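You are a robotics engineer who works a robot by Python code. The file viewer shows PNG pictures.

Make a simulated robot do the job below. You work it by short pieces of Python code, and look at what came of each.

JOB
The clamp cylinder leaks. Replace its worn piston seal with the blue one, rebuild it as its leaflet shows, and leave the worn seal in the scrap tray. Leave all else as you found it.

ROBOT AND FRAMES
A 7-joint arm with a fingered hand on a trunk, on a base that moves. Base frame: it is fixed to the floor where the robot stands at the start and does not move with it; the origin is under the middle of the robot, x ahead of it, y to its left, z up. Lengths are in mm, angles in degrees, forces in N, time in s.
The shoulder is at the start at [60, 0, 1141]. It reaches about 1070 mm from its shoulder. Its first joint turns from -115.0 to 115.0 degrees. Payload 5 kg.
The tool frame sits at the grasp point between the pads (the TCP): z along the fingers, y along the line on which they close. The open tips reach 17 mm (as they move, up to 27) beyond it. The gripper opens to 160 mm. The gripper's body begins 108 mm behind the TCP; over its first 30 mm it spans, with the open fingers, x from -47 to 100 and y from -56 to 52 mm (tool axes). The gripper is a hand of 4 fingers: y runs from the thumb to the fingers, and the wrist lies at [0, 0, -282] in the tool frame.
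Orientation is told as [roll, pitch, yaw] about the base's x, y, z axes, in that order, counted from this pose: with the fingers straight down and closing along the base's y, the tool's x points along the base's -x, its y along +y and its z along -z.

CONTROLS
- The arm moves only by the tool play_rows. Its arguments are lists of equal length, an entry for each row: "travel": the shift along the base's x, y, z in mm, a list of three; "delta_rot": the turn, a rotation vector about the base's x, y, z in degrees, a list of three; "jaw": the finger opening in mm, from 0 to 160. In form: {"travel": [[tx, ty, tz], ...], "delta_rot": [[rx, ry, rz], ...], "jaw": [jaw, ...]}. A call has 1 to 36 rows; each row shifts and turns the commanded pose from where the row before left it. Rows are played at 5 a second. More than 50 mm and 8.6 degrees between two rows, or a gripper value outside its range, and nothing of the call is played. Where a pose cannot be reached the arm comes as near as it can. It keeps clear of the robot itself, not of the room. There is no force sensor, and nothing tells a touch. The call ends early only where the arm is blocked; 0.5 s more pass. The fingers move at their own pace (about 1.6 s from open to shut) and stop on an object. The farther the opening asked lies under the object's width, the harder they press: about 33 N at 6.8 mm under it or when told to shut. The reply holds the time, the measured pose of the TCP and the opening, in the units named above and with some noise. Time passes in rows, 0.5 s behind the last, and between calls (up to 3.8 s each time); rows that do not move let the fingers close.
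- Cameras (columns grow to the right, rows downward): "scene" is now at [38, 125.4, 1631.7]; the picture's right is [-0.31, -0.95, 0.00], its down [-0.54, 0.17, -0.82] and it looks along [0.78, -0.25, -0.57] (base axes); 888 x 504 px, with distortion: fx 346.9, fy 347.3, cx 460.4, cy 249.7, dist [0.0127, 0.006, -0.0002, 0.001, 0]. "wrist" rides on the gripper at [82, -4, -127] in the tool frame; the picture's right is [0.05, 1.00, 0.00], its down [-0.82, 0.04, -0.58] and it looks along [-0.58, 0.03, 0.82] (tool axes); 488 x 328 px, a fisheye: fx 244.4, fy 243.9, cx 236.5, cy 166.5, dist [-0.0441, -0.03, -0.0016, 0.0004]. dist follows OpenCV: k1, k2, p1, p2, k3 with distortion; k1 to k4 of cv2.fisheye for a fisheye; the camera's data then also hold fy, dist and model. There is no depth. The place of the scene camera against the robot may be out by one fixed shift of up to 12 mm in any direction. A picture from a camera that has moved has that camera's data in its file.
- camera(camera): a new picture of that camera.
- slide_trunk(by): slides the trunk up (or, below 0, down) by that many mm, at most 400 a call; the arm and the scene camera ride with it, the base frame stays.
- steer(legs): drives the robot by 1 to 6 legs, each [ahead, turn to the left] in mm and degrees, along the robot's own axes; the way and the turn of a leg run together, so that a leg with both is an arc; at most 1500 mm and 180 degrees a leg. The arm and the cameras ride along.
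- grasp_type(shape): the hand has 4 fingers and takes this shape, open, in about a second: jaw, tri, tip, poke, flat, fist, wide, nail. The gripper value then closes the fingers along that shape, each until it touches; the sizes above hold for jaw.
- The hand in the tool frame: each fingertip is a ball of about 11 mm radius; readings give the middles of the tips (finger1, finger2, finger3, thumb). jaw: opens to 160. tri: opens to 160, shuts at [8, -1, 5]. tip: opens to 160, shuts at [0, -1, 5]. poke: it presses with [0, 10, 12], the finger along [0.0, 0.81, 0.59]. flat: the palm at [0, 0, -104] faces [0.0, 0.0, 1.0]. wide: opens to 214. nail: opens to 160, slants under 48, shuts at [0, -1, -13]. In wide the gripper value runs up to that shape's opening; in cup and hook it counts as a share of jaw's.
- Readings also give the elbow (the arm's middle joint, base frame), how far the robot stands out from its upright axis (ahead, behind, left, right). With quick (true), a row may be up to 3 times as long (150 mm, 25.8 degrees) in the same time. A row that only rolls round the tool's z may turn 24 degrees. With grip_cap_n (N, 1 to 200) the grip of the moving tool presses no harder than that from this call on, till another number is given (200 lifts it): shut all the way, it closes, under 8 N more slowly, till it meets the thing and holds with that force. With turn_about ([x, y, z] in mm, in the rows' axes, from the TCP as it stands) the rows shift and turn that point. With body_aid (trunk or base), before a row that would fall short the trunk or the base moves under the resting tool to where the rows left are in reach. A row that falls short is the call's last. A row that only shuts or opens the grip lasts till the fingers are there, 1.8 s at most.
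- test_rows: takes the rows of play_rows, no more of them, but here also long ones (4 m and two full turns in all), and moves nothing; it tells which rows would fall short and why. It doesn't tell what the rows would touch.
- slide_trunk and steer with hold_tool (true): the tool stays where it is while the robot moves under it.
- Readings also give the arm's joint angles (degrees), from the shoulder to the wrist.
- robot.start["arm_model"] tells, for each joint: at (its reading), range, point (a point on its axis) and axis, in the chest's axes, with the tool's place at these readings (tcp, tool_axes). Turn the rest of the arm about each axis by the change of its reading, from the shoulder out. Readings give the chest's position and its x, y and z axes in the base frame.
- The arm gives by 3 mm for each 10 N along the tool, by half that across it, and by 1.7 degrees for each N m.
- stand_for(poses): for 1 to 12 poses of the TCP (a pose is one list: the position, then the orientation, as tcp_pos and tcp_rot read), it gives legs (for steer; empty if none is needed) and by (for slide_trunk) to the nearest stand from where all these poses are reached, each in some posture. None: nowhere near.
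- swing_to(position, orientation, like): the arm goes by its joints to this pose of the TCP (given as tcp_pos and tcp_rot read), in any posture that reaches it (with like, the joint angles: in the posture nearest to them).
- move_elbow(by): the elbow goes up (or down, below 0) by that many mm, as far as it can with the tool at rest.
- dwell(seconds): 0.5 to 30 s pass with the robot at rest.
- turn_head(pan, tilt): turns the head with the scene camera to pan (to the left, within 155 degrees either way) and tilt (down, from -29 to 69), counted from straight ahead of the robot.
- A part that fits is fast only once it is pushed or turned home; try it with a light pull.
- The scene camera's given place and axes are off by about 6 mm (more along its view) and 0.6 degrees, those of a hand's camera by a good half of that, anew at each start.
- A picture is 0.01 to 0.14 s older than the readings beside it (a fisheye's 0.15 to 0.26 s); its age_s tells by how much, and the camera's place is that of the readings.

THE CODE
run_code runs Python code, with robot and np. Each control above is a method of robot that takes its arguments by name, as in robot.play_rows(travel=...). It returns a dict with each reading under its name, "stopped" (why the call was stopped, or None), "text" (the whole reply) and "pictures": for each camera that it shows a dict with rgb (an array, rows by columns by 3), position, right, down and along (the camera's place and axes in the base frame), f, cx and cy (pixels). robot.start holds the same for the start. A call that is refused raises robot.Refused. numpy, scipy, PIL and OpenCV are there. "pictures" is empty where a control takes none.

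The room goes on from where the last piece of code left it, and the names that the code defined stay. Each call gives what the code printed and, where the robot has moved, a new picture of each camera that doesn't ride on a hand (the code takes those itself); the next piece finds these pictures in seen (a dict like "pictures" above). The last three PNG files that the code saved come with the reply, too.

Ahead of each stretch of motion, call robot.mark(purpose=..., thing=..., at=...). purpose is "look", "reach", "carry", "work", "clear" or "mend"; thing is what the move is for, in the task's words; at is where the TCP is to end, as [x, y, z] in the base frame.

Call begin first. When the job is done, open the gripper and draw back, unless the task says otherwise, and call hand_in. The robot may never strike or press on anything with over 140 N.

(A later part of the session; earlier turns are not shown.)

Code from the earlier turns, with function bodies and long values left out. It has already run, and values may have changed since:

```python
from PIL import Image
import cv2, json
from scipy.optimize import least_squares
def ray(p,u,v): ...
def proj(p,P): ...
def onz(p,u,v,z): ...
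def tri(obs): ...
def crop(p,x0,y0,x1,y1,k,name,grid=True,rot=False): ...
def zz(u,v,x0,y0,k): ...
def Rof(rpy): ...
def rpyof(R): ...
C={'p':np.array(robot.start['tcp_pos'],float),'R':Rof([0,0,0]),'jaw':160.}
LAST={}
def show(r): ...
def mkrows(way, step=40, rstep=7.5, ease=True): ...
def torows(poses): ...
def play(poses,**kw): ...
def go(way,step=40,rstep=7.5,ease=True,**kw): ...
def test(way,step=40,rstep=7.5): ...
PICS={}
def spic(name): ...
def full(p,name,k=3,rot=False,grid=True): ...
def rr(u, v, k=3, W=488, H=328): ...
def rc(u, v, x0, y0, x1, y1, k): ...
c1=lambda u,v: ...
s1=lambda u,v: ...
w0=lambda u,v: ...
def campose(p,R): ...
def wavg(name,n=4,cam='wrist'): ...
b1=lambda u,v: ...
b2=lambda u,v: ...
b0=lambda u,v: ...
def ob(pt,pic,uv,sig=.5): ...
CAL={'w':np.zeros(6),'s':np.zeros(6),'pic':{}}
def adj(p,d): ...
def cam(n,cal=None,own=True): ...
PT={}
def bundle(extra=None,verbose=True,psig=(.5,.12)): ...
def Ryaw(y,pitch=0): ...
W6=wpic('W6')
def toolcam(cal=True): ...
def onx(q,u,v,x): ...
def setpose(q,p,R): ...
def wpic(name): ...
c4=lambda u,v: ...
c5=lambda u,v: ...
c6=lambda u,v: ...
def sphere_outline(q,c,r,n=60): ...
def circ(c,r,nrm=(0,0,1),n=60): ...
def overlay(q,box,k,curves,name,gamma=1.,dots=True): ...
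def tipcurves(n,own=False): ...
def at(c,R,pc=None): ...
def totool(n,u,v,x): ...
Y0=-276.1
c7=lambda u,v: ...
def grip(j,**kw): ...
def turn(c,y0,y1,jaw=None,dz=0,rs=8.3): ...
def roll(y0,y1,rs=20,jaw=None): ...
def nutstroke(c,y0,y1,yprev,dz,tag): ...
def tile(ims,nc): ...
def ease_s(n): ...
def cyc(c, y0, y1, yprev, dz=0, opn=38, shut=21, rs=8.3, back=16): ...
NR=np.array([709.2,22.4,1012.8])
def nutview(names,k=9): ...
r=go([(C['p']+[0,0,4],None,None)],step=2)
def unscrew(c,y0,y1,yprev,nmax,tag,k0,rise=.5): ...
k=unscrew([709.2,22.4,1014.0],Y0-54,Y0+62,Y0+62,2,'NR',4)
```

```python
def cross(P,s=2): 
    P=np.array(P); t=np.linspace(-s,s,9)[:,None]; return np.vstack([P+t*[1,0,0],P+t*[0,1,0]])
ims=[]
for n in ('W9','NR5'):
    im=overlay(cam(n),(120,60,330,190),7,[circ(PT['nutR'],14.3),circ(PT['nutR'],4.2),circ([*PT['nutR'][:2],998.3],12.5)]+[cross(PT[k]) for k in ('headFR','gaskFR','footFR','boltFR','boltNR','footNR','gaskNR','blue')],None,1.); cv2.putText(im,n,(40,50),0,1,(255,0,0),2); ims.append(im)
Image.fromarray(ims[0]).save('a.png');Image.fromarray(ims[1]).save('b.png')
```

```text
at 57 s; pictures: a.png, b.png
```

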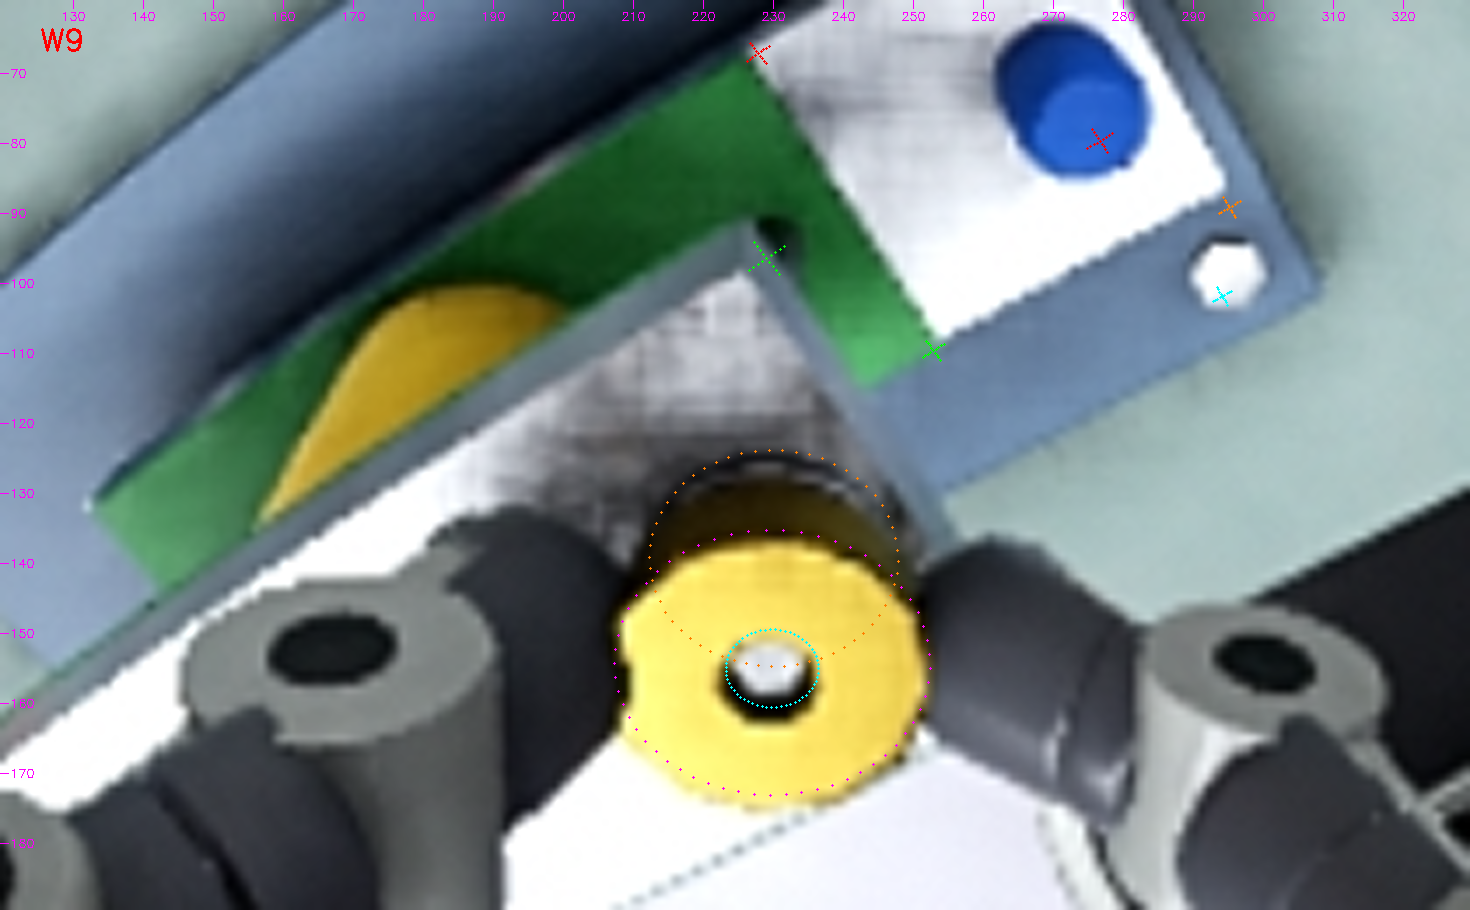

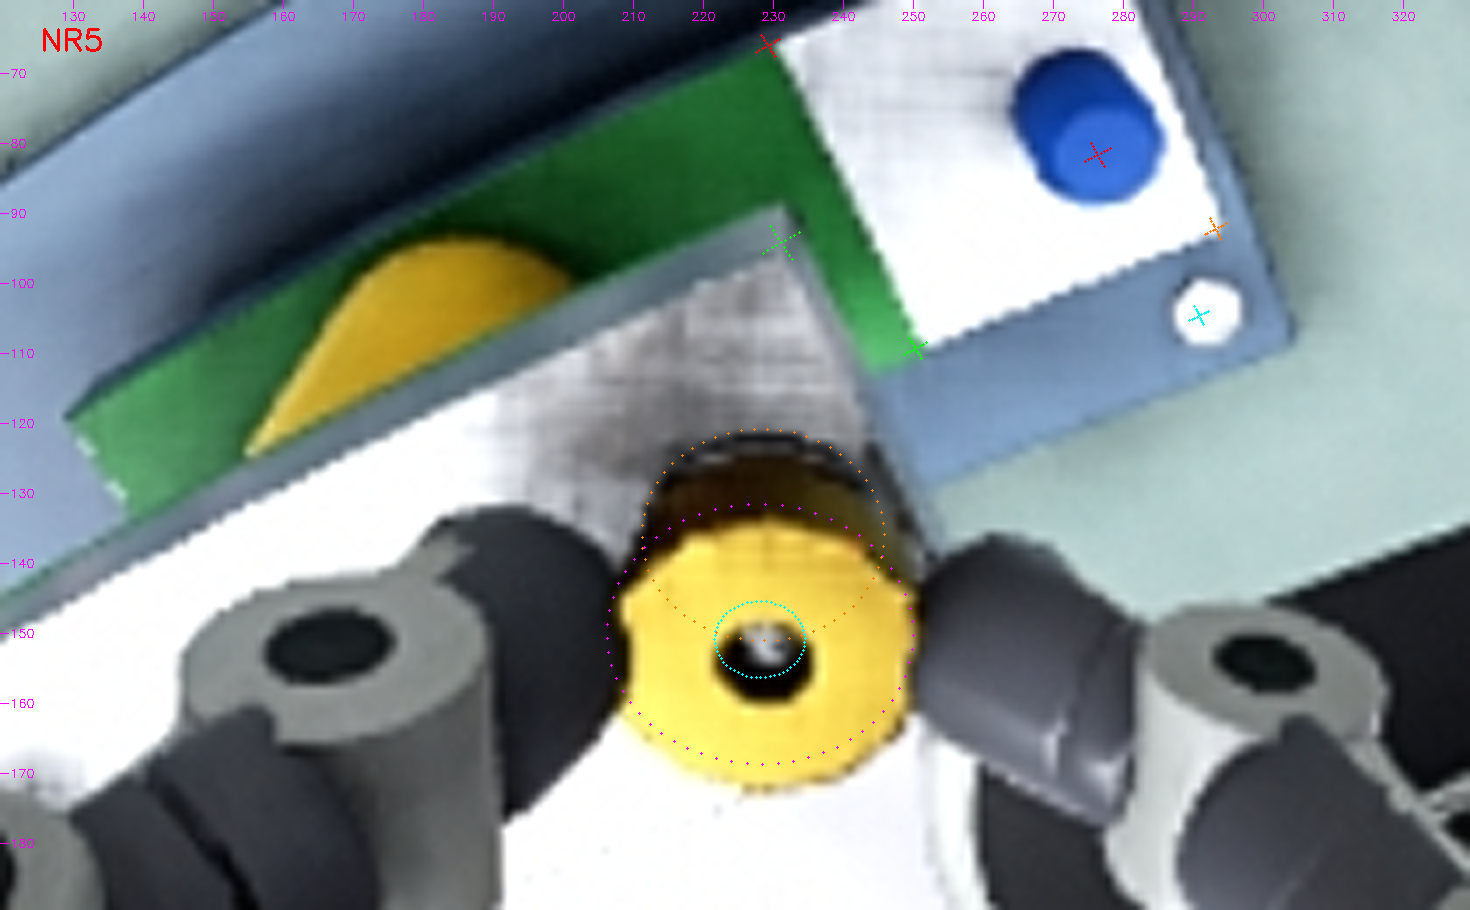

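```python
def unscrew(c,y0,y1,yprev,nmax,tag,k0,rise=.4):
    c=np.array(c,float)
    for k in range(k0,k0+nmax):
        lag=C['p'][2]-LAST['r']['tcp_pos'][2]
        keep=C['p'].copy(); C['p']=C['p']-[0,0,max(lag,0)]
        ps=cyc(c,y0,y1,yprev,dz=1.5); C['p']=keep
        e=ps[-1]; ps[-2]=(ps[-2][0]+[0,0,2],ps[-2][1],ps[-2][2]); ps[-1]=(e[0]+[0,0,4.5],e[1],e[2]); ps.append(ps[-1])
        ps.insert(0,(ps[0][0],C['R'],C['jaw']))
        r=play(ps); yprev=y1
        wpic(f'{tag}{k}')
        lag=C['p'][2]-r['tcp_pos'][2]
        print(k,'lag',round(lag,1),PICS[f'{tag}{k}']['rgb'][145:165,227:230,0].astype(float).mean(1).round().astype(int).tolist())
        if r['stopped'] or lag<1.2: return k
        c[2]+=rise
    return k
k=unscrew([709.2,22.4,1014.0],Y0-54,Y0+62,Y0+62,2,'NR',6)
nutview([f'NR{i}' for i in range(5,k+1)])
```

```text
{'stopped': None, 'time_s': 64.2, 'tcp_pos': [709.1, 21.7, 1022.3], 'tcp_rot': [0.2, -0.2, 146.5], 'finger_gap': 23.5, 'joint angles': [-36.7, 55.5, -65.8, 74.0, 20.3, 96.5, 68.2], 'elbow': [344.7, 167.1, 1345.1]}
6 lag 2.7 [227, 231, 233, 228, 199, 102, 40, 44, 51, 40, 19, 11, 13, 15, 11, 24, 85, 219, 234, 235]
{'stopped': None, 'time_s': 72.1, 'tcp_pos': [708.6, 22.0, 1022.2], 'tcp_rot': [0.1, -0.2, 146.5], 'finger_gap': 22.4, 'joint angles': [-36.6, 54.9, -65.0, 74.4, 19.9, 95.7, 68.7], 'elbow': [346.4, 163.8, 1348.5]}
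7 lag 3.2 [255, 255, 255, 254, 216, 113, 49, 55, 57, 40, 9, 9, 12, 16, 12, 36, 109, 253, 255, 255]
NR7 [252, 252, 254, 255, 255, 255, 255, 255, 254, 216, 113, 49, 55, 57, 40, 9, 9, 12, 16, 12, 36, 109, 253, 255, 255, 255, 255, 253, 254, 255]
at 72 s; pictures: scene, a.png
```

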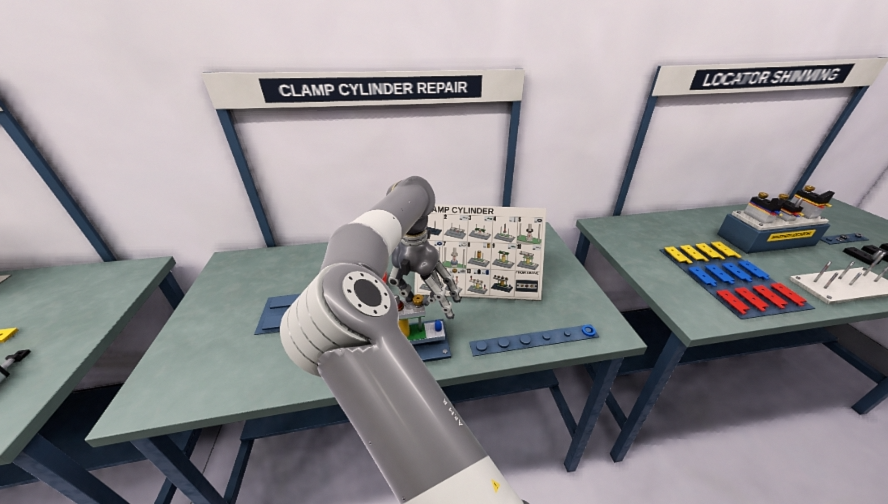

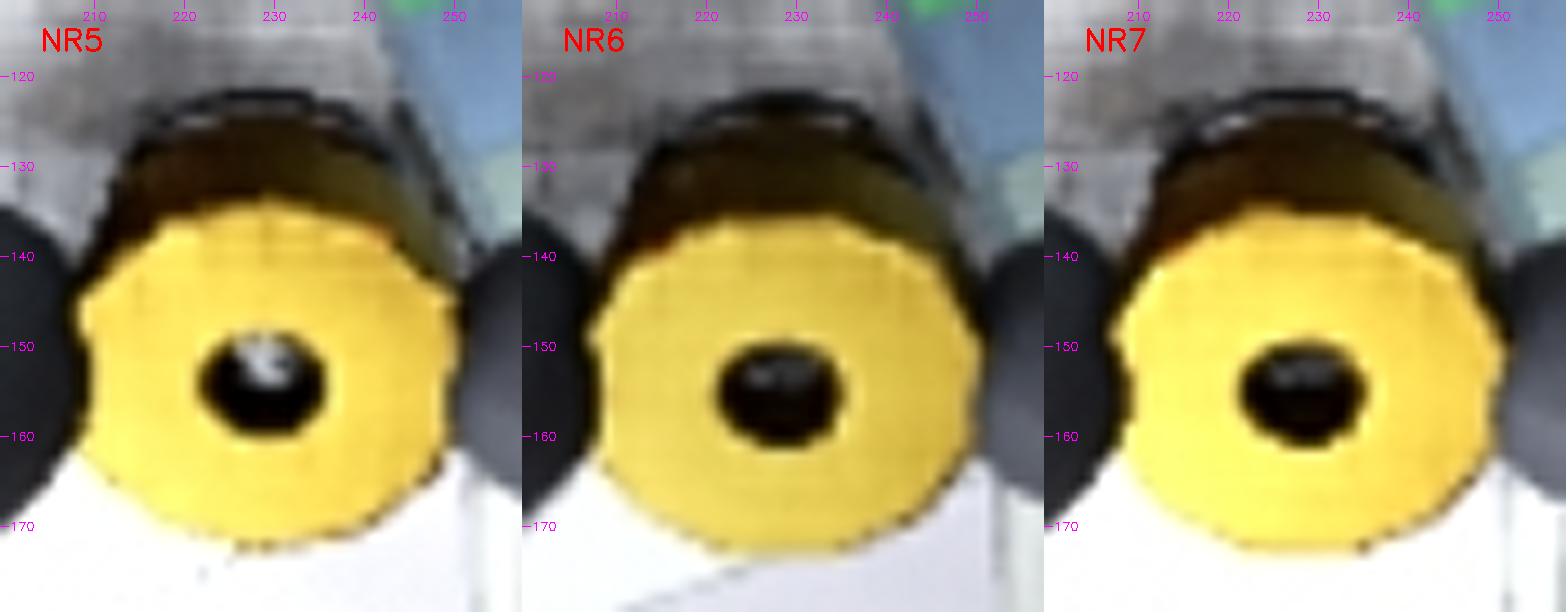

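```python
def toolray(u,v):
    q=dict(W6); setpose(q,[0,0,0],np.eye(3)); q=adj(q,CAL['w']); return ray(q,u,v)
def tool_on(u,v,ax,val):
    o,d=toolray(u,v); return o+d*(val-o[ax])/d[ax]
print('nut hole',tool_on(228.4,155.2,0,0).round(2),tool_on(228.7,157.3,0,0).round(2))
print('t DIP',tool_on(*zz(329,645,120,60,7),0,13).round(1),'outer',tool_on(*zz(181,680,120,60,7),0,13).round(1),'f DIP',tool_on(*zz(1264,663,120,60,7),0,11).round(1),'outer',tool_on(*zz(1388,690,120,60,7),0,11).round(1))
print('t housing far end',tool_on(*zz(497,680,120,60,7),0,13).round(1))
overlay(cam('W1'),(220,165,262,210),20,[circ([*PT['rodtop'][:2],z],r) for z,r in [(1039.3,3.9),(1031,7.2),(1010,7.2),(1010,13),(1004,16)]],'a.png')
overlay(cam('W7'),(255,160,320,225),14,[circ([*PT['rodtop'][:2],z],r) for z,r in [(1039.3,3.9),(1031,7.2),(1010,7.2),(1010,13),(1004,16)]],'b.png',.7)
```

```text
nut hole [ 0.   -0.24  0.62] [ 0.   -0.01 -1.79]
t DIP [ 13.  -34.7 -18.1] outer [ 13.  -45.6 -23.7] f DIP [ 11.   41.6 -12.1] outer [ 11.   52.  -15.4]
t housing far end [ 13.  -20.4 -22.3]
at 72 s; pictures: a.png, b.png
```

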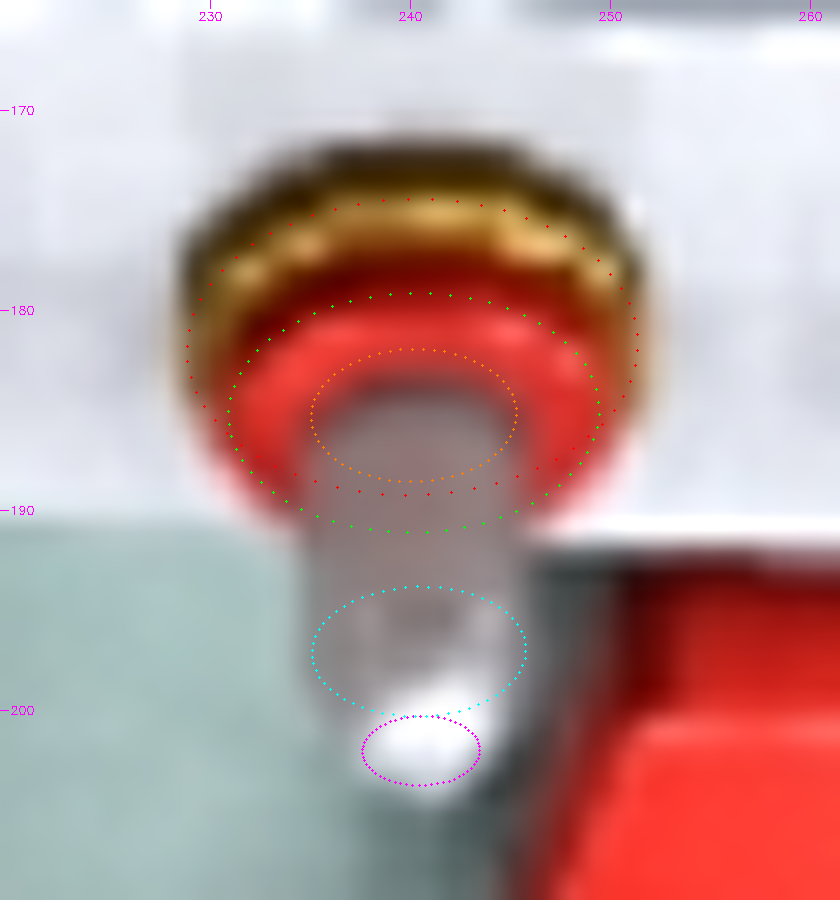

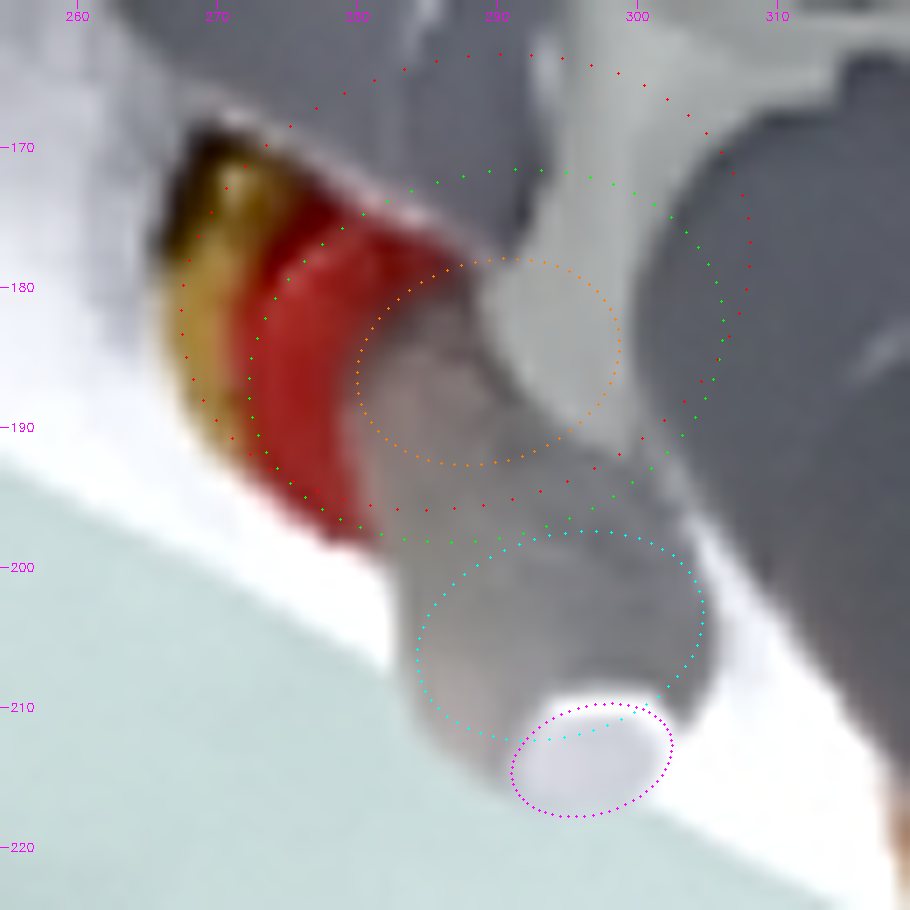

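```python
PC=np.array([0,-0.2,5.])
p=np.array([709.1,22.3,1023.6])
ps=[(p,C['R'],21)]+[(p,Ryaw(Y0+62+168*t),21) for t in ease_s(16)]+[(p+[0,0,3.5],Ryaw(Y0+230),21)]*2
r=play(ps); print(C['p'],r['fingertips'])
wpic('NR8'); nutview(['NR6','NR7','NR8'])
full(PICS['NR8'],'b.png')
```

```text
{'stopped': None, 'time_s': 76.4, 'tcp_pos': [708.9, 22.0, 1025.7], 'tcp_rot': [0.1, -0.2, -45.8], 'finger_gap': 22.4, 'joint angles': [-16.2, 39.8, -23.1, 74.5, -7.6, 81.2, -75.1], 'elbow': [327.7, 62.3, 1416.2]}
[ 709.1   22.3 1027.1] [[30.0, 94.8, 4.1], [0.7, 23.0, 6.8], [-30.0, 95.1, 5.6], [-0.6, -25.0, 3.5]]
NR8 [179, 180, 180, 181, 185, 189, 184, 170, 131, 55, 21, 11, 17, 22, 24, 22, 23, 39, 95, 220, 220, 191, 183, 187, 191, 191, 190, 192, 194, 195]
at 76 s; pictures: scene, a.png, b.png
```

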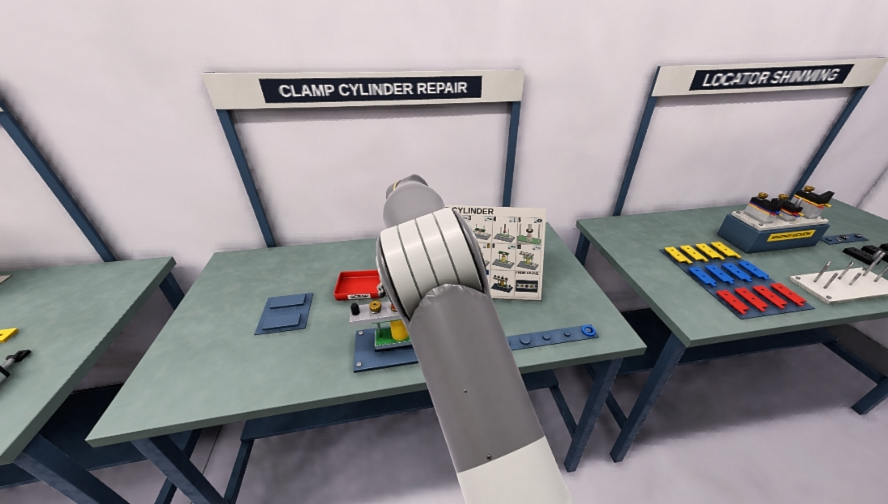

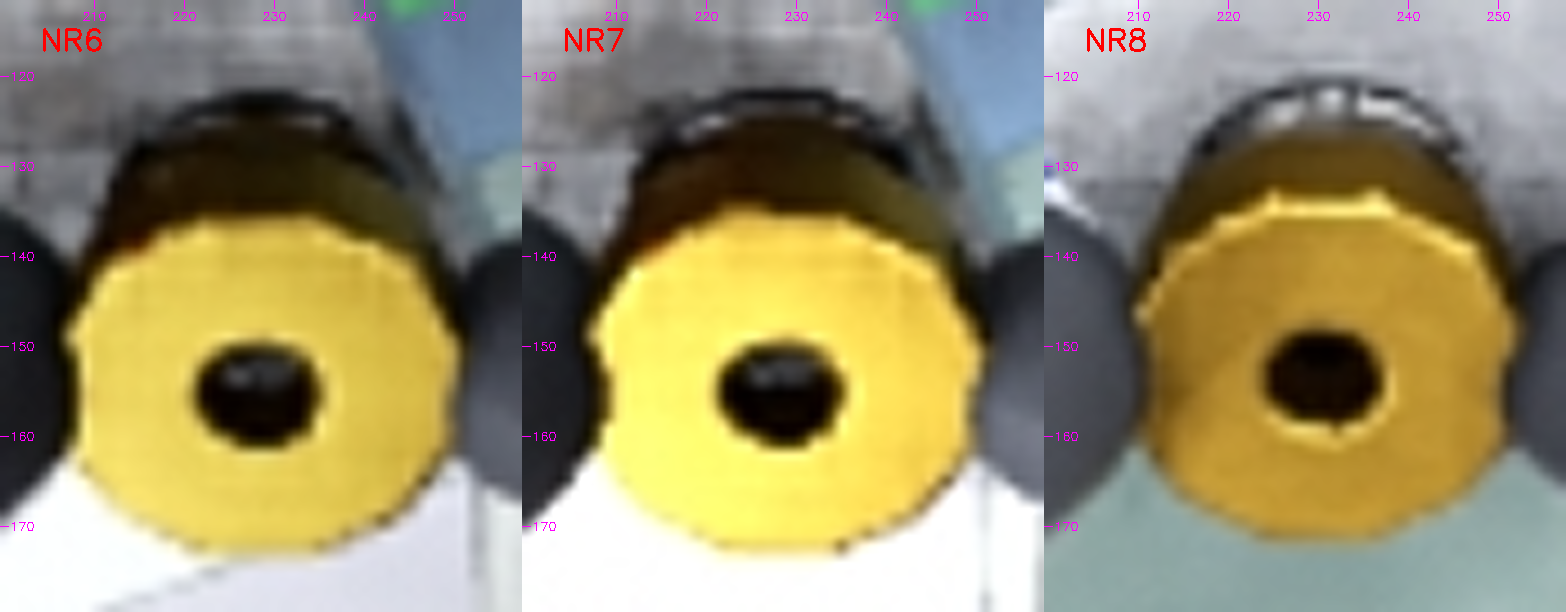

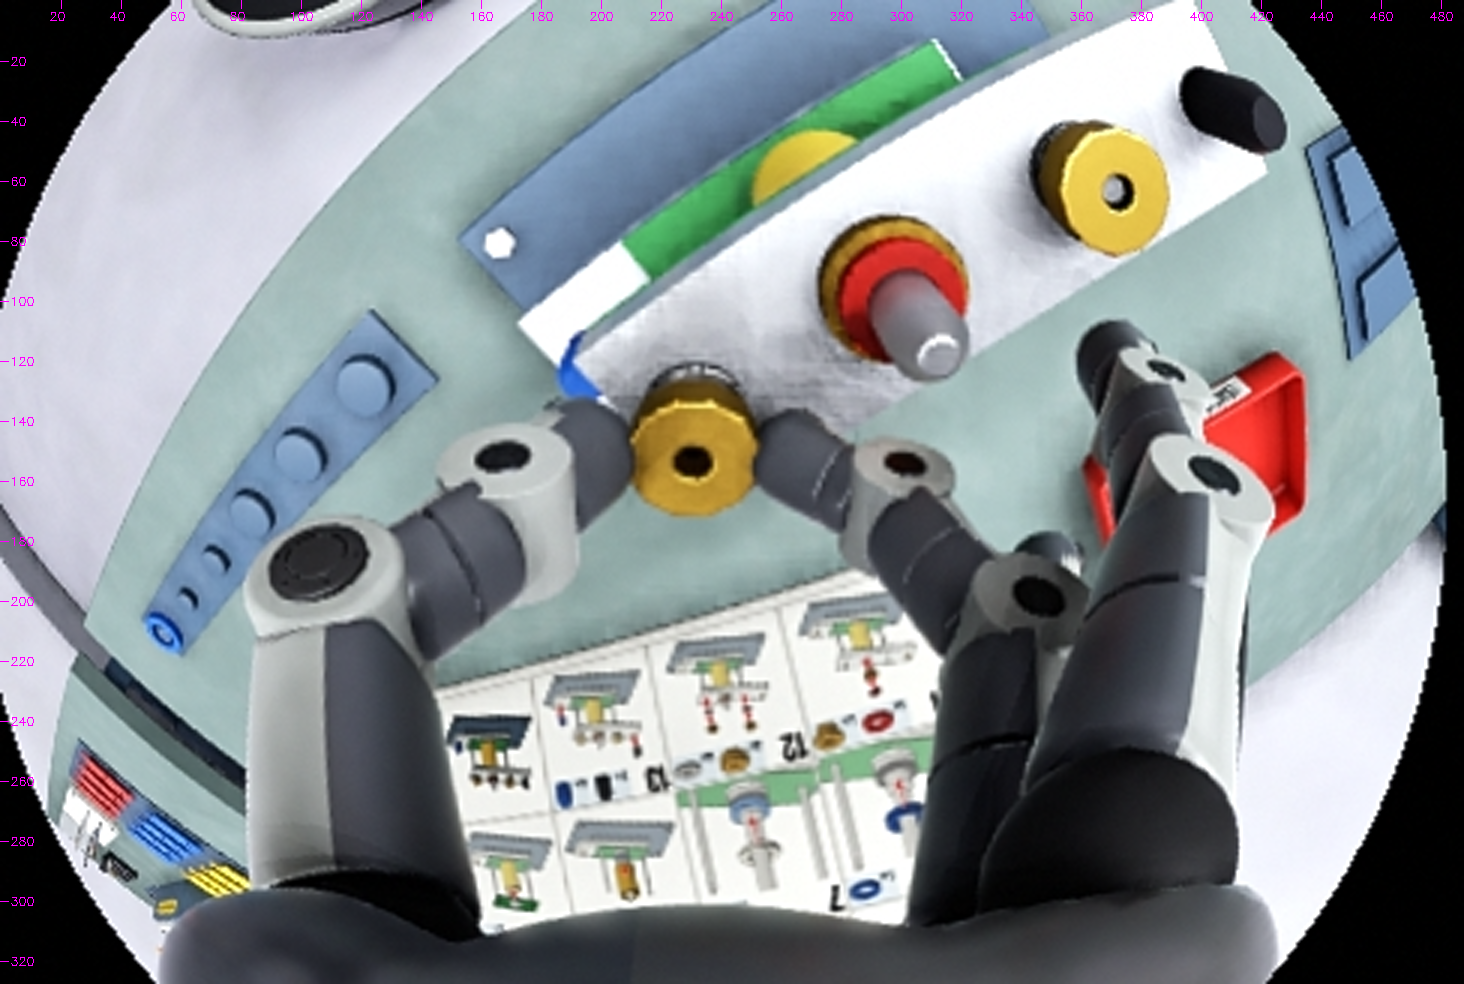

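```python
r=play([(C['p']+[0,0,2],C['R'],21),(C['p']+[0,0,4],C['R'],21),(C['p']+[0,0,4],C['R'],21)]); print(C['p'],r['fingertips'])
wpic('NR9'); nutview(['NR7','NR8','NR9'])
```

```text
{'stopped': None, 'time_s': 77.4, 'tcp_pos': [709.4, 23.6, 1035.3], 'tcp_rot': [0.3, -0.3, -45.7], 'finger_gap': 19.6, 'joint angles': [-16.3, 39.3, -23.1, 73.9, -8.0, 82.1, -75.3], 'elbow': [325.1, 63.2, 1415.1]}
[ 709.1   22.3 1031.1] [[30.4, 96.1, 4.2], [-0.3, 15.8, 5.2], [-30.6, 96.1, 4.0], [0.2, -18.4, 1.9]]
NR9 [93, 54, 28, 25, 25, 24, 24, 22, 22, 27, 67, 133, 221, 186, 171, 173, 170, 169, 169, 171, 170, 163, 140, 144, 144, 136, 134, 133, 133, 131]
at 77 s; pictures: scene, a.png
```

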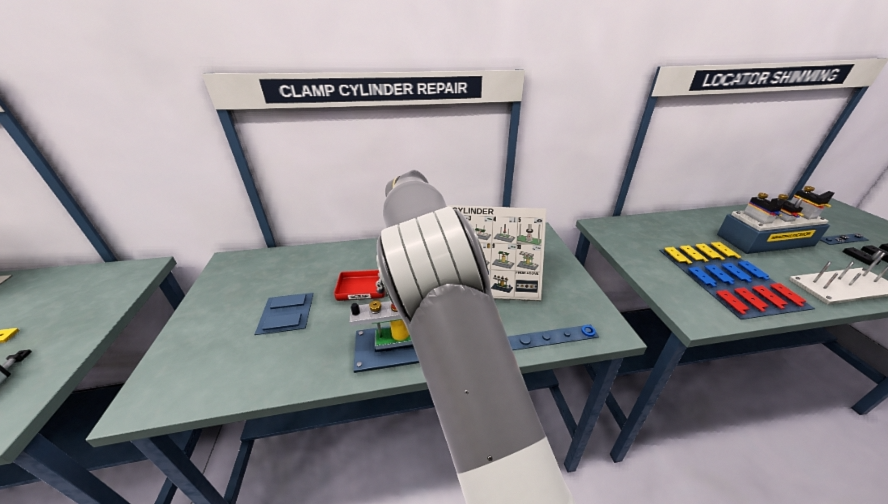

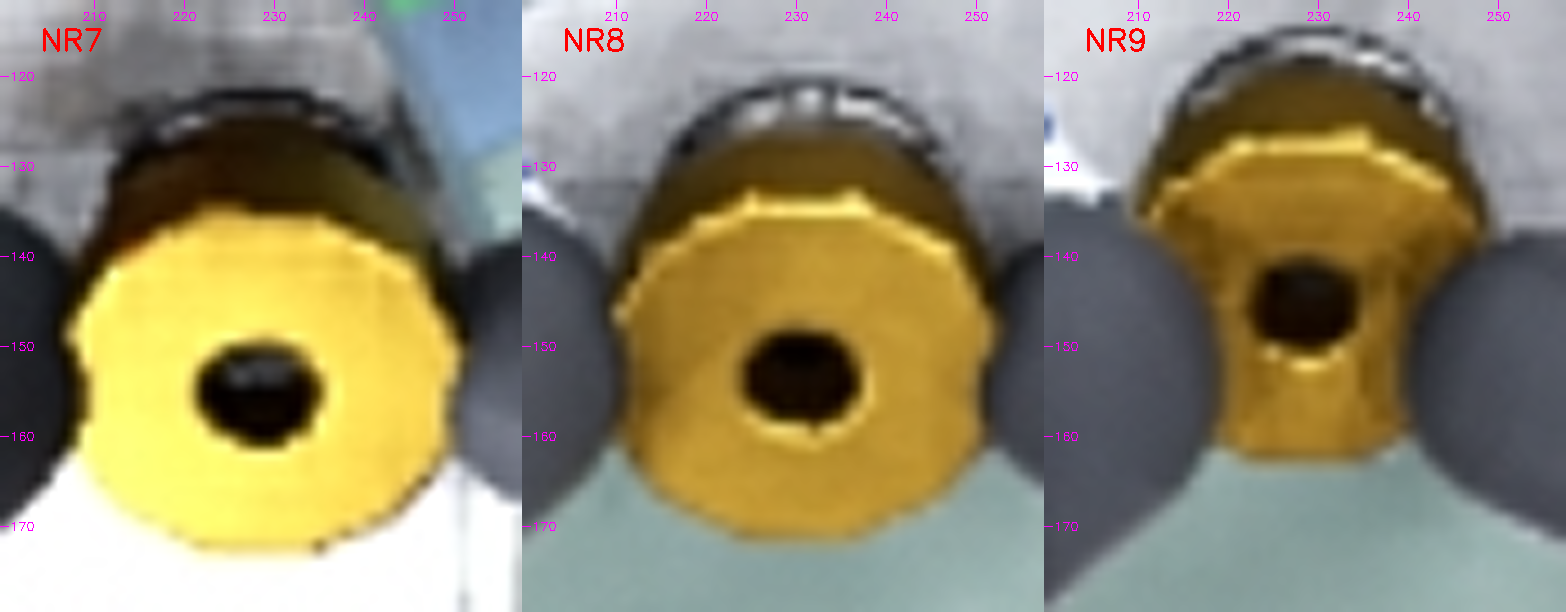

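```python
robot.mark(purpose='mend',thing='right nut',at=[709.1,22.3,1021])
R=Ryaw(Y0+180)
ps=[(C['p'].copy(),C['R'],38)]+mkrows([([709.1,22.3,1021],R,38)],step=5,rstep=8.3)
ps=[(a,b,38) for a,b,c in ps]; ps.append(ps[-1])
r=play(ps); print(r['fingertips'])
wpic('NR10')
overlay(cam('NR10'),(160,85,300,190),10,[circ([*PT['nutR'][:2],1022],14.3),circ([*PT['nutR'][:2],1022],4.2),circ([*PT['nutR'][:2],998.3],12.5),cross(PT['headFR']),cross(PT['headNR'])],'a.png')
```

```text
{'stopped': None, 'time_s': 80.8, 'tcp_pos': [709.8, 22.4, 1022.4], 'tcp_rot': [-0.1, -0.2, -95.7], 'finger_gap': 38.3, 'joint angles': [-23.1, 43.0, -35.1, 74.1, 0.5, 83.4, -31.1], 'elbow': [331.1, 92.7, 1402.6]}
[[30.7, 125.2, -14.8], [-0.5, 30.2, 5.8], [-30.4, 122.2, -13.0], [-0.7, -31.9, 3.8]]
at 81 s; pictures: scene, a.png
```

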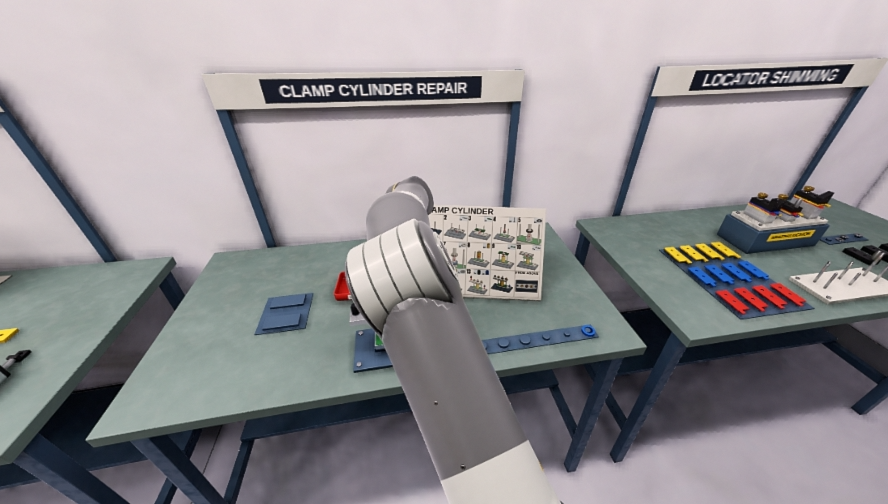

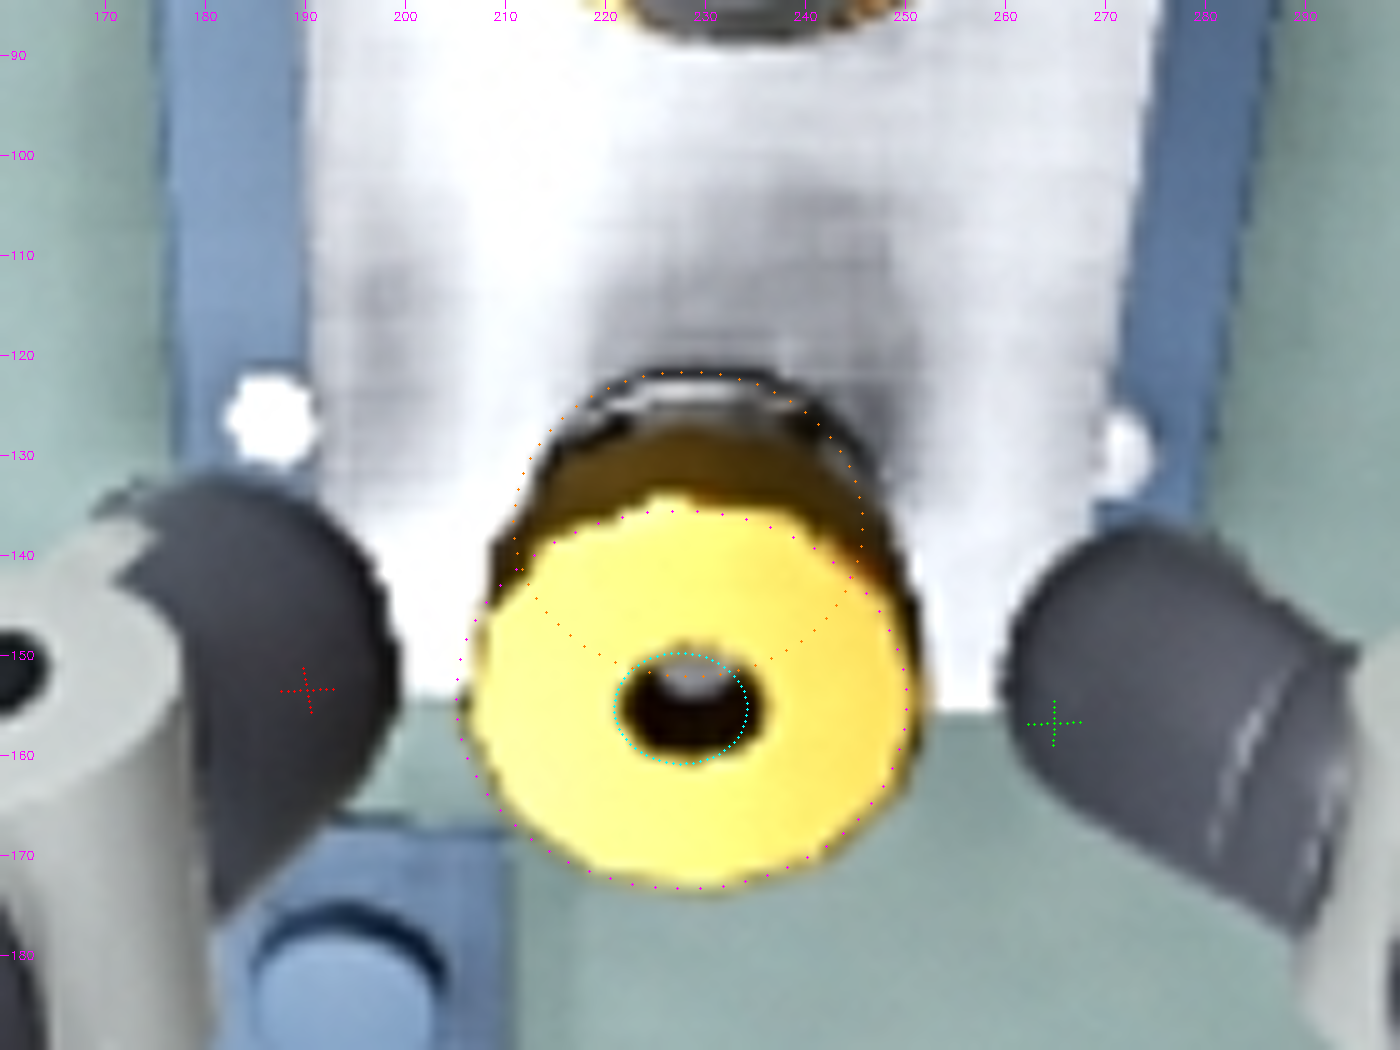

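```python
robot.mark(purpose='work',thing='right nut',at=[709.2,22.3,1023])
p=np.array([709.1,22.3,1017.8])
r=play([(p,R,38),(p,R,21),(p,R,21)]); wpic('NR11a'); print(r['fingertips'])
ps=[(p+[0,0,2.5*t],Ryaw(Y0+180+48*t),21) for t in ease_s(7)]+[(p+[0,0,4.5],Ryaw(Y0+228),21)]+[(p+[0,0,6],Ryaw(Y0+228),21)]*2
r=play(ps); print(C['p'],r['fingertips'])
wpic('NR11'); nutview(['NR10','NR11a','NR11'])
```

```text
{'stopped': None, 'time_s': 83.2, 'tcp_pos': [708.7, 22.3, 1017.5], 'tcp_rot': [0.0, -0.2, -95.7], 'finger_gap': 24.3, 'joint angles': [-23.2, 43.0, -35.1, 74.8, 0.8, 82.5, -30.9], 'elbow': [332.2, 95.8, 1400.8]}
[[29.6, 96.6, 4.1], [0.4, 22.0, 6.4], [-30.7, 98.2, 3.1], [-0.5, -23.4, 3.3]]
{'stopped': None, 'time_s': 85.7, 'tcp_pos': [708.7, 21.9, 1022.0], 'tcp_rot': [-0.1, -0.3, -48.0], 'finger_gap': 22.2, 'joint angles': [-17.0, 40.2, -24.3, 74.6, -6.6, 81.0, -73.3], 'elbow': [327.8, 66.8, 1412.0]}
[ 709.1   22.3 1023.8] [[29.5, 93.7, 4.1], [0.7, 21.7, 6.7], [-30.5, 94.4, 4.0], [0.0, -23.8, 3.9]]
NR11 [181, 182, 180, 183, 186, 189, 190, 190, 192, 190, 162, 114, 54, 43, 34, 24, 24, 24, 22, 18, 37, 101, 235, 215, 190, 193, 194, 196, 195, 192]
at 86 s; pictures: scene, a.png
```

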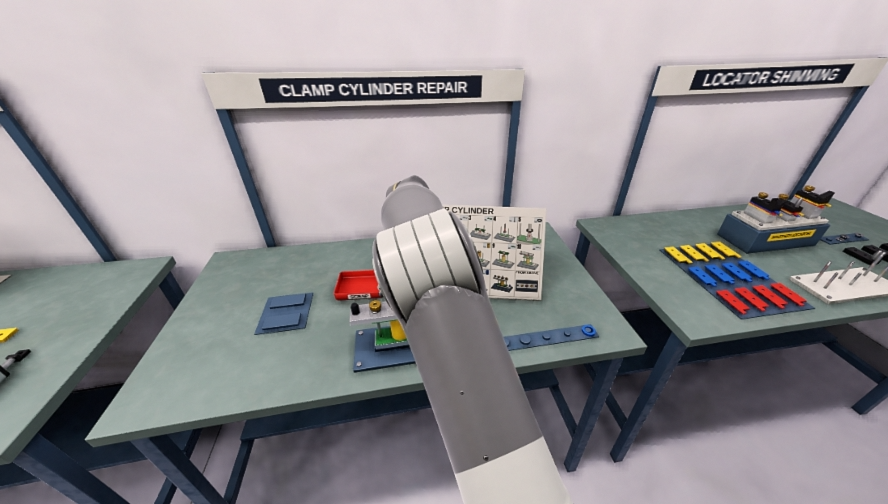

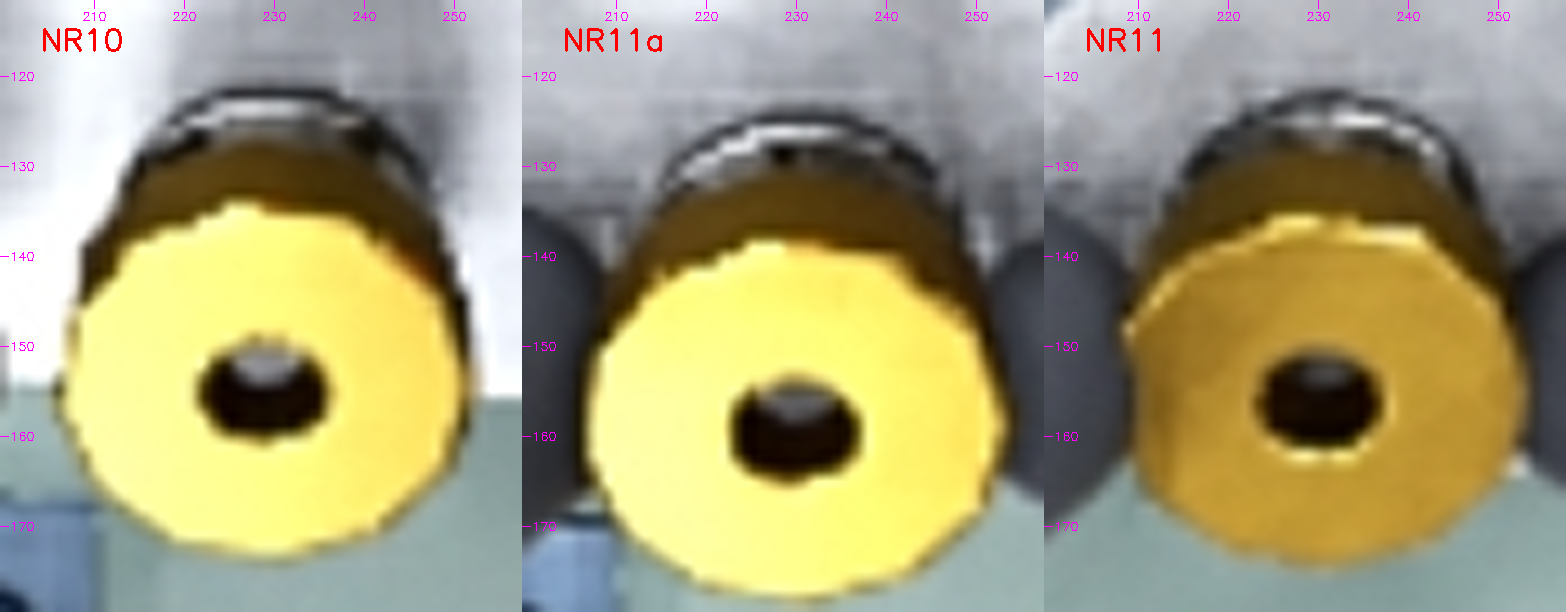

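```python
def rollrows(p,y0,y1,rs,jaw):
    return [(np.array(p,float),Ryaw(y0+(y1-y0)*t),jaw) for t in ease_s(int(np.ceil(abs(y1-y0)/rs))+1)]
def longback(p,yprev,y0,opn=38,lift=18):
    p=np.array(p,float); up=p+[0,0,lift]
    cur=np.array([*C['p'][:2],min(C['p'][2],LAST['r']['tcp_pos'][2])])
    ps=[(cur,C['R'],C['jaw']),(cur,C['R'],opn),((cur+up)/2,C['R'],opn),(up,C['R'],opn)]
    ps+=rollrows(up,yprev,y0,21,opn)
    ps+=[((up+p)/2,Ryaw(y0),opn),(p,Ryaw(y0),opn),(p,Ryaw(y0),opn)]
    return ps
def longturn(p,y0,y1,shut=21,pull=4.,dz=1.):
    p=np.array(p,float); ym=Y0+100
    ps=[(p,Ryaw(y0),shut)]
    a=rollrows(p,y0,y1,15,shut); h=len(a)//3
    ps+=a[:h]+[(p+[0,0,dz],a[h-1][1],shut)]+[(q+[0,0,dz],Q,j) for q,Q,j in a[h:]]
    if pull: ps+=[(p+[0,0,dz+pull],Ryaw(y1),shut)]*2
    return ps
p=[709.1,22.3,1021.0]
r=play(longback(p,Y0+228,Y0-45)); wpic('NR12a')
r=play(longturn(p,Y0-45,Y0+230)); print(C['p'],r['fingertips'])
wpic('NR12'); nutview(['NR11','NR12a','NR12'])
```

```text
{'stopped': None, 'time_s': 90.9, 'tcp_pos': [709.9, 22.2, 1021.6], 'tcp_rot': [-0.1, 0.0, 39.3], 'finger_gap': 38.0, 'joint angles': [-40.8, 73.8, -91.9, 74.4, 34.7, 118.3, 156.0], 'elbow': [369.0, 210.4, 1250.6]}
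{'stopped': None, 'time_s': 97.0, 'tcp_pos': [708.9, 21.8, 1023.5], 'tcp_rot': [0.0, 0.3, -45.6], 'finger_gap': 23.6, 'joint angles': [-16.5, 40.3, -23.8, 74.2, -6.9, 81.7, -75.9], 'elbow': [330.6, 63.8, 1412.8]}
[ 709.1   22.3 1026. ] [[30.4, 95.2, 4.5], [-0.2, 22.1, 6.3], [-29.8, 93.5, 5.4], [0.6, -22.5, 3.8]]
NR12 [169, 170, 167, 173, 176, 177, 178, 180, 179, 176, 140, 90, 30, 14, 13, 17, 20, 22, 21, 19, 38, 102, 230, 209, 183, 184, 187, 186, 187, 187]
at 97 s; pictures: scene, a.png
```

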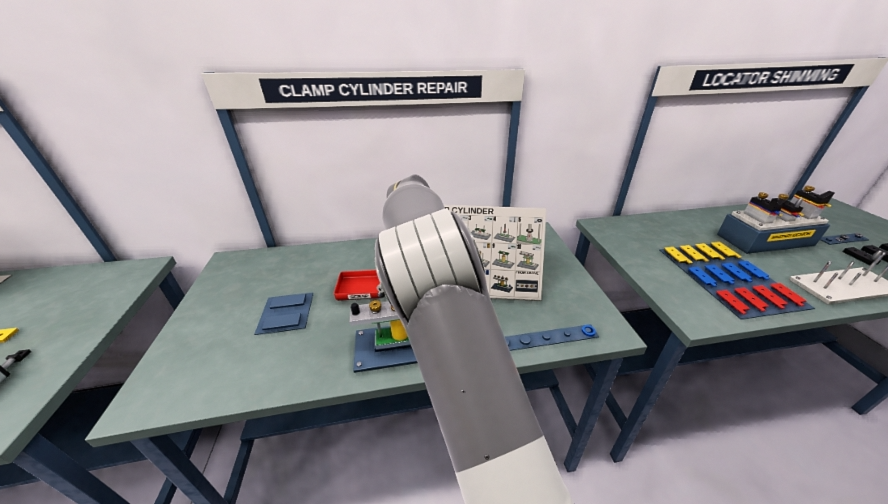

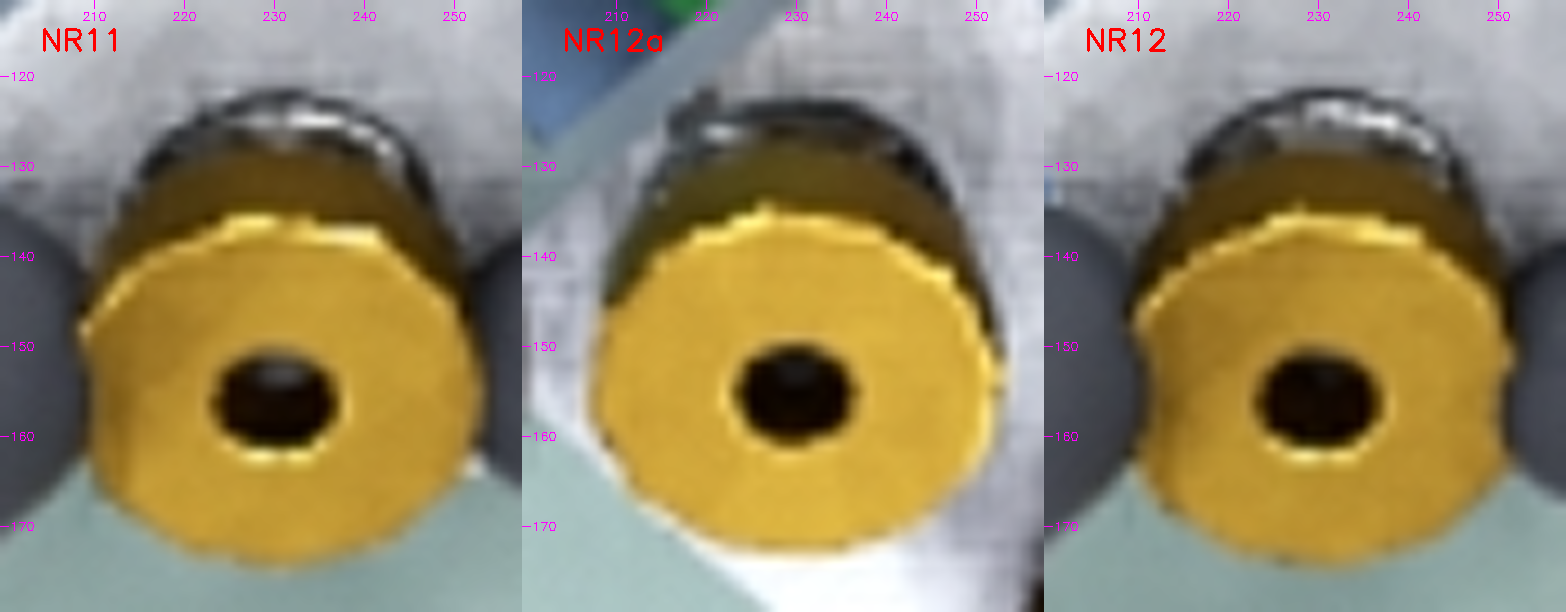

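```python
def track(nref,n,P,half=9,nrm=(0,0,1),search=5,span=None):
    # find where 3D point P (known to sit in picture nref) shows in picture n, by warping a planar patch
    qa,qb=cam(nref),cam(n); ub=proj(qb,P)[0]; P=np.array(P)
    k=4; g=np.arange(-half*k,half*k+1)/k
    U,V=np.meshgrid(ub[0]+g,ub[1]+g)
    # local affine from plane
    e1=np.array([1,0,0.]);e2=np.array([0,1,0.])
    Jb=np.stack([proj(qb,P+e1)[0]-ub,proj(qb,P+e2)[0]-ub],1); ua=proj(qa,P)[0]
    d=np.linalg.solve(Jb,np.stack([U.ravel()-ub[0],V.ravel()-ub[1]]))
    uv=proj(qa,P+np.outer(d[0],e1)+np.outer(d[1],e2)).astype(np.float32)
    T=cv2.remap(qa['rgb'],uv[:,0].reshape(U.shape),uv[:,1].reshape(U.shape),cv2.INTER_CUBIC)
    g2=np.arange(-(half+search)*k,(half+search)*k+1)/k
    U2,V2=np.meshgrid((ub[0]+g2).astype(np.float32),(ub[1]+g2).astype(np.float32))
    I=cv2.remap(qb['rgb'],U2,V2,cv2.INTER_CUBIC)
    m=cv2.matchTemplate(I,T,cv2.TM_CCOEFF_NORMED); _,sc,_,loc=cv2.minMaxLoc(m)
    return ub+np.array(loc)/k-search,sc
def refine(n,obs,psig=(.6,.25)):
    CAL['pic'].pop(n,None); q0=cam(n,own=False)
    P=np.array([o[0] for o in obs]);U=np.array([o[1] for o in obs])
    def res(d): return np.r_[((proj(adj(PICS[n],CAL['w']+d),P)-U)/.35).ravel(),d[:3]/psig[0],d[3:]/psig[1]]
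    s=least_squares(res,np.zeros(6),loss='soft_l1',f_scale=1.5); CAL['pic'][n]=s.x
    return s.x.round(2),(s.fun[:-6]*.35).round(1)
def holecen(n,guess,rad=9):
    g=PICS[n]['rgb'][:,:,0].astype(float); u0,v0=guess
    for _ in range(3):
        V,U=np.mgrid[:g.shape[0],:g.shape[1]]; m=(U-u0)**2+(V-v0)**2<rad**2
        hi=np.percentile(g[m],80); w=np.clip((hi*.85-g)/(hi*.45),0,1)*m
        u0,v0=(w*U).sum()/w.sum(),(w*V).sum()/w.sum()
    return np.array([u0,v0])
def zon(n,uv,xy):
    o,d=ray(cam(n),*uv); t=np.dot(np.array(xy)-o[:2],d[:2])/np.dot(d[:2],d[:2]); P=o+t*d; return P
print(refine('NR8',[(PT['rodtop'],w0(939,352)),(PT['nutL'],w0(1117,190)),(PT['boltNR'],w0(499,243)),(PT['black'],w0(1267,123)),(PT['footNR'],w0(519,324)),(PT['headNR'],w0(577,354)),(PT['peg1'],w0(363,387))]))
for n in ('NR8','NR9','NR11','NR12'):
    obs=[]
    for k in ('rodtop','nutL','boltNR','black','footNR','peg1','peg2','gaskNR'):
        u,sc=track('NR8',n,PT[k],half=7)
        if sc>.8: obs.append((PT[k],u))
    if n!='NR8': d=refine(n,obs)
    else: d=None
    h=holecen(n,(230,155) if n!='NR9' else (228.5,145))
    print(n,len(obs),d and d[0],h.round(2),zon(n,h,PT['nutR'][:2]).round(2))
```

```text
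(array([-1.43,  0.68,  0.7 ,  0.13,  0.13, -0.21]), array([ 0.5,  0.6, -0.2,  0.1,  1. , -0.2, -0.6, -0.5, -0.3, -1. , -1.7,
        0.6,  0.7, -0.1]))
NR8 8 None [230.45 153.31] [ 708.74   22.09 1023.81]
NR9 8 [-1.28  0.79 -0.23 -0.11  0.07 -0.01] [228.52 145.16] [ 708.87   22.22 1023.4 ]
NR11 8 [-1.16  0.82  0.14 -0.02  0.2  -0.  ] [230.08 156.08] [ 708.79   22.16 1024.18]
NR12 8 [-0.67  0.28 -0.36 -0.05  0.04 -0.05] [229.94 155.94] [ 708.8    22.15 1024.94]
at 97 s; pictures: none, as the robot has not moved
```

```python
def nutz(n,ref='NR8',xy=None,keys=('rodtop','nutL','boltNR','black','footNR','peg1','peg2','gaskNR')):
    obs=[]
    for k in keys:
        u,sc=track(ref,n,PT[k],half=7)
        if sc>.8: obs.append((PT[k],u))
    refine(n,obs); h=holecen(n,(230,156))
    return h.round(1),zon(n,h,PT['nutR'][:2] if xy is None else xy).round(2)
z=1022.2; yp=Y0+230
for k in (13,14):
    p=[709.0,22.3,z]
    r=play(longback(p,yp,Y0-45))
    r=play(longturn(p,Y0-45,Y0+230)); wpic(f'NR{k}')
    lag=C['p'][2]-r['tcp_pos'][2]; h,P=nutz(f'NR{k}'); print(k,'lag',round(lag,1),h,P)
    if r['stopped'] or lag<1.2: break
    z+=.9
nutview([f'NR{i}' for i in range(12,k+1)])
```

```text
{'stopped': None, 'time_s': 102.4, 'tcp_pos': [708.6, 21.4, 1023.7], 'tcp_rot': [0.0, 0.1, 39.3], 'finger_gap': 38.3, 'joint angles': [-40.8, 73.9, -92.5, 74.4, 34.6, 119.1, 155.5], 'elbow': [367.6, 211.4, 1249.6]}
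{'stopped': None, 'time_s': 108.4, 'tcp_pos': [708.0, 21.7, 1027.9], 'tcp_rot': [0.1, 0.0, -45.5], 'finger_gap': 24.7, 'joint angles': [-17.2, 40.0, -24.8, 74.2, -6.5, 82.0, -76.5], 'elbow': [332.1, 66.3, 1416.2]}
13 lag -0.7 [230.  156.7] [ 708.6    21.93 1030.45]
NR13 [182, 178, 177, 182, 181, 182, 183, 185, 183, 174, 178, 156, 101, 49, 26, 26, 28, 29, 30, 36, 40, 80, 178, 216, 221, 189, 187, 189, 188, 189]
at 108 s; pictures: scene, a.png
```

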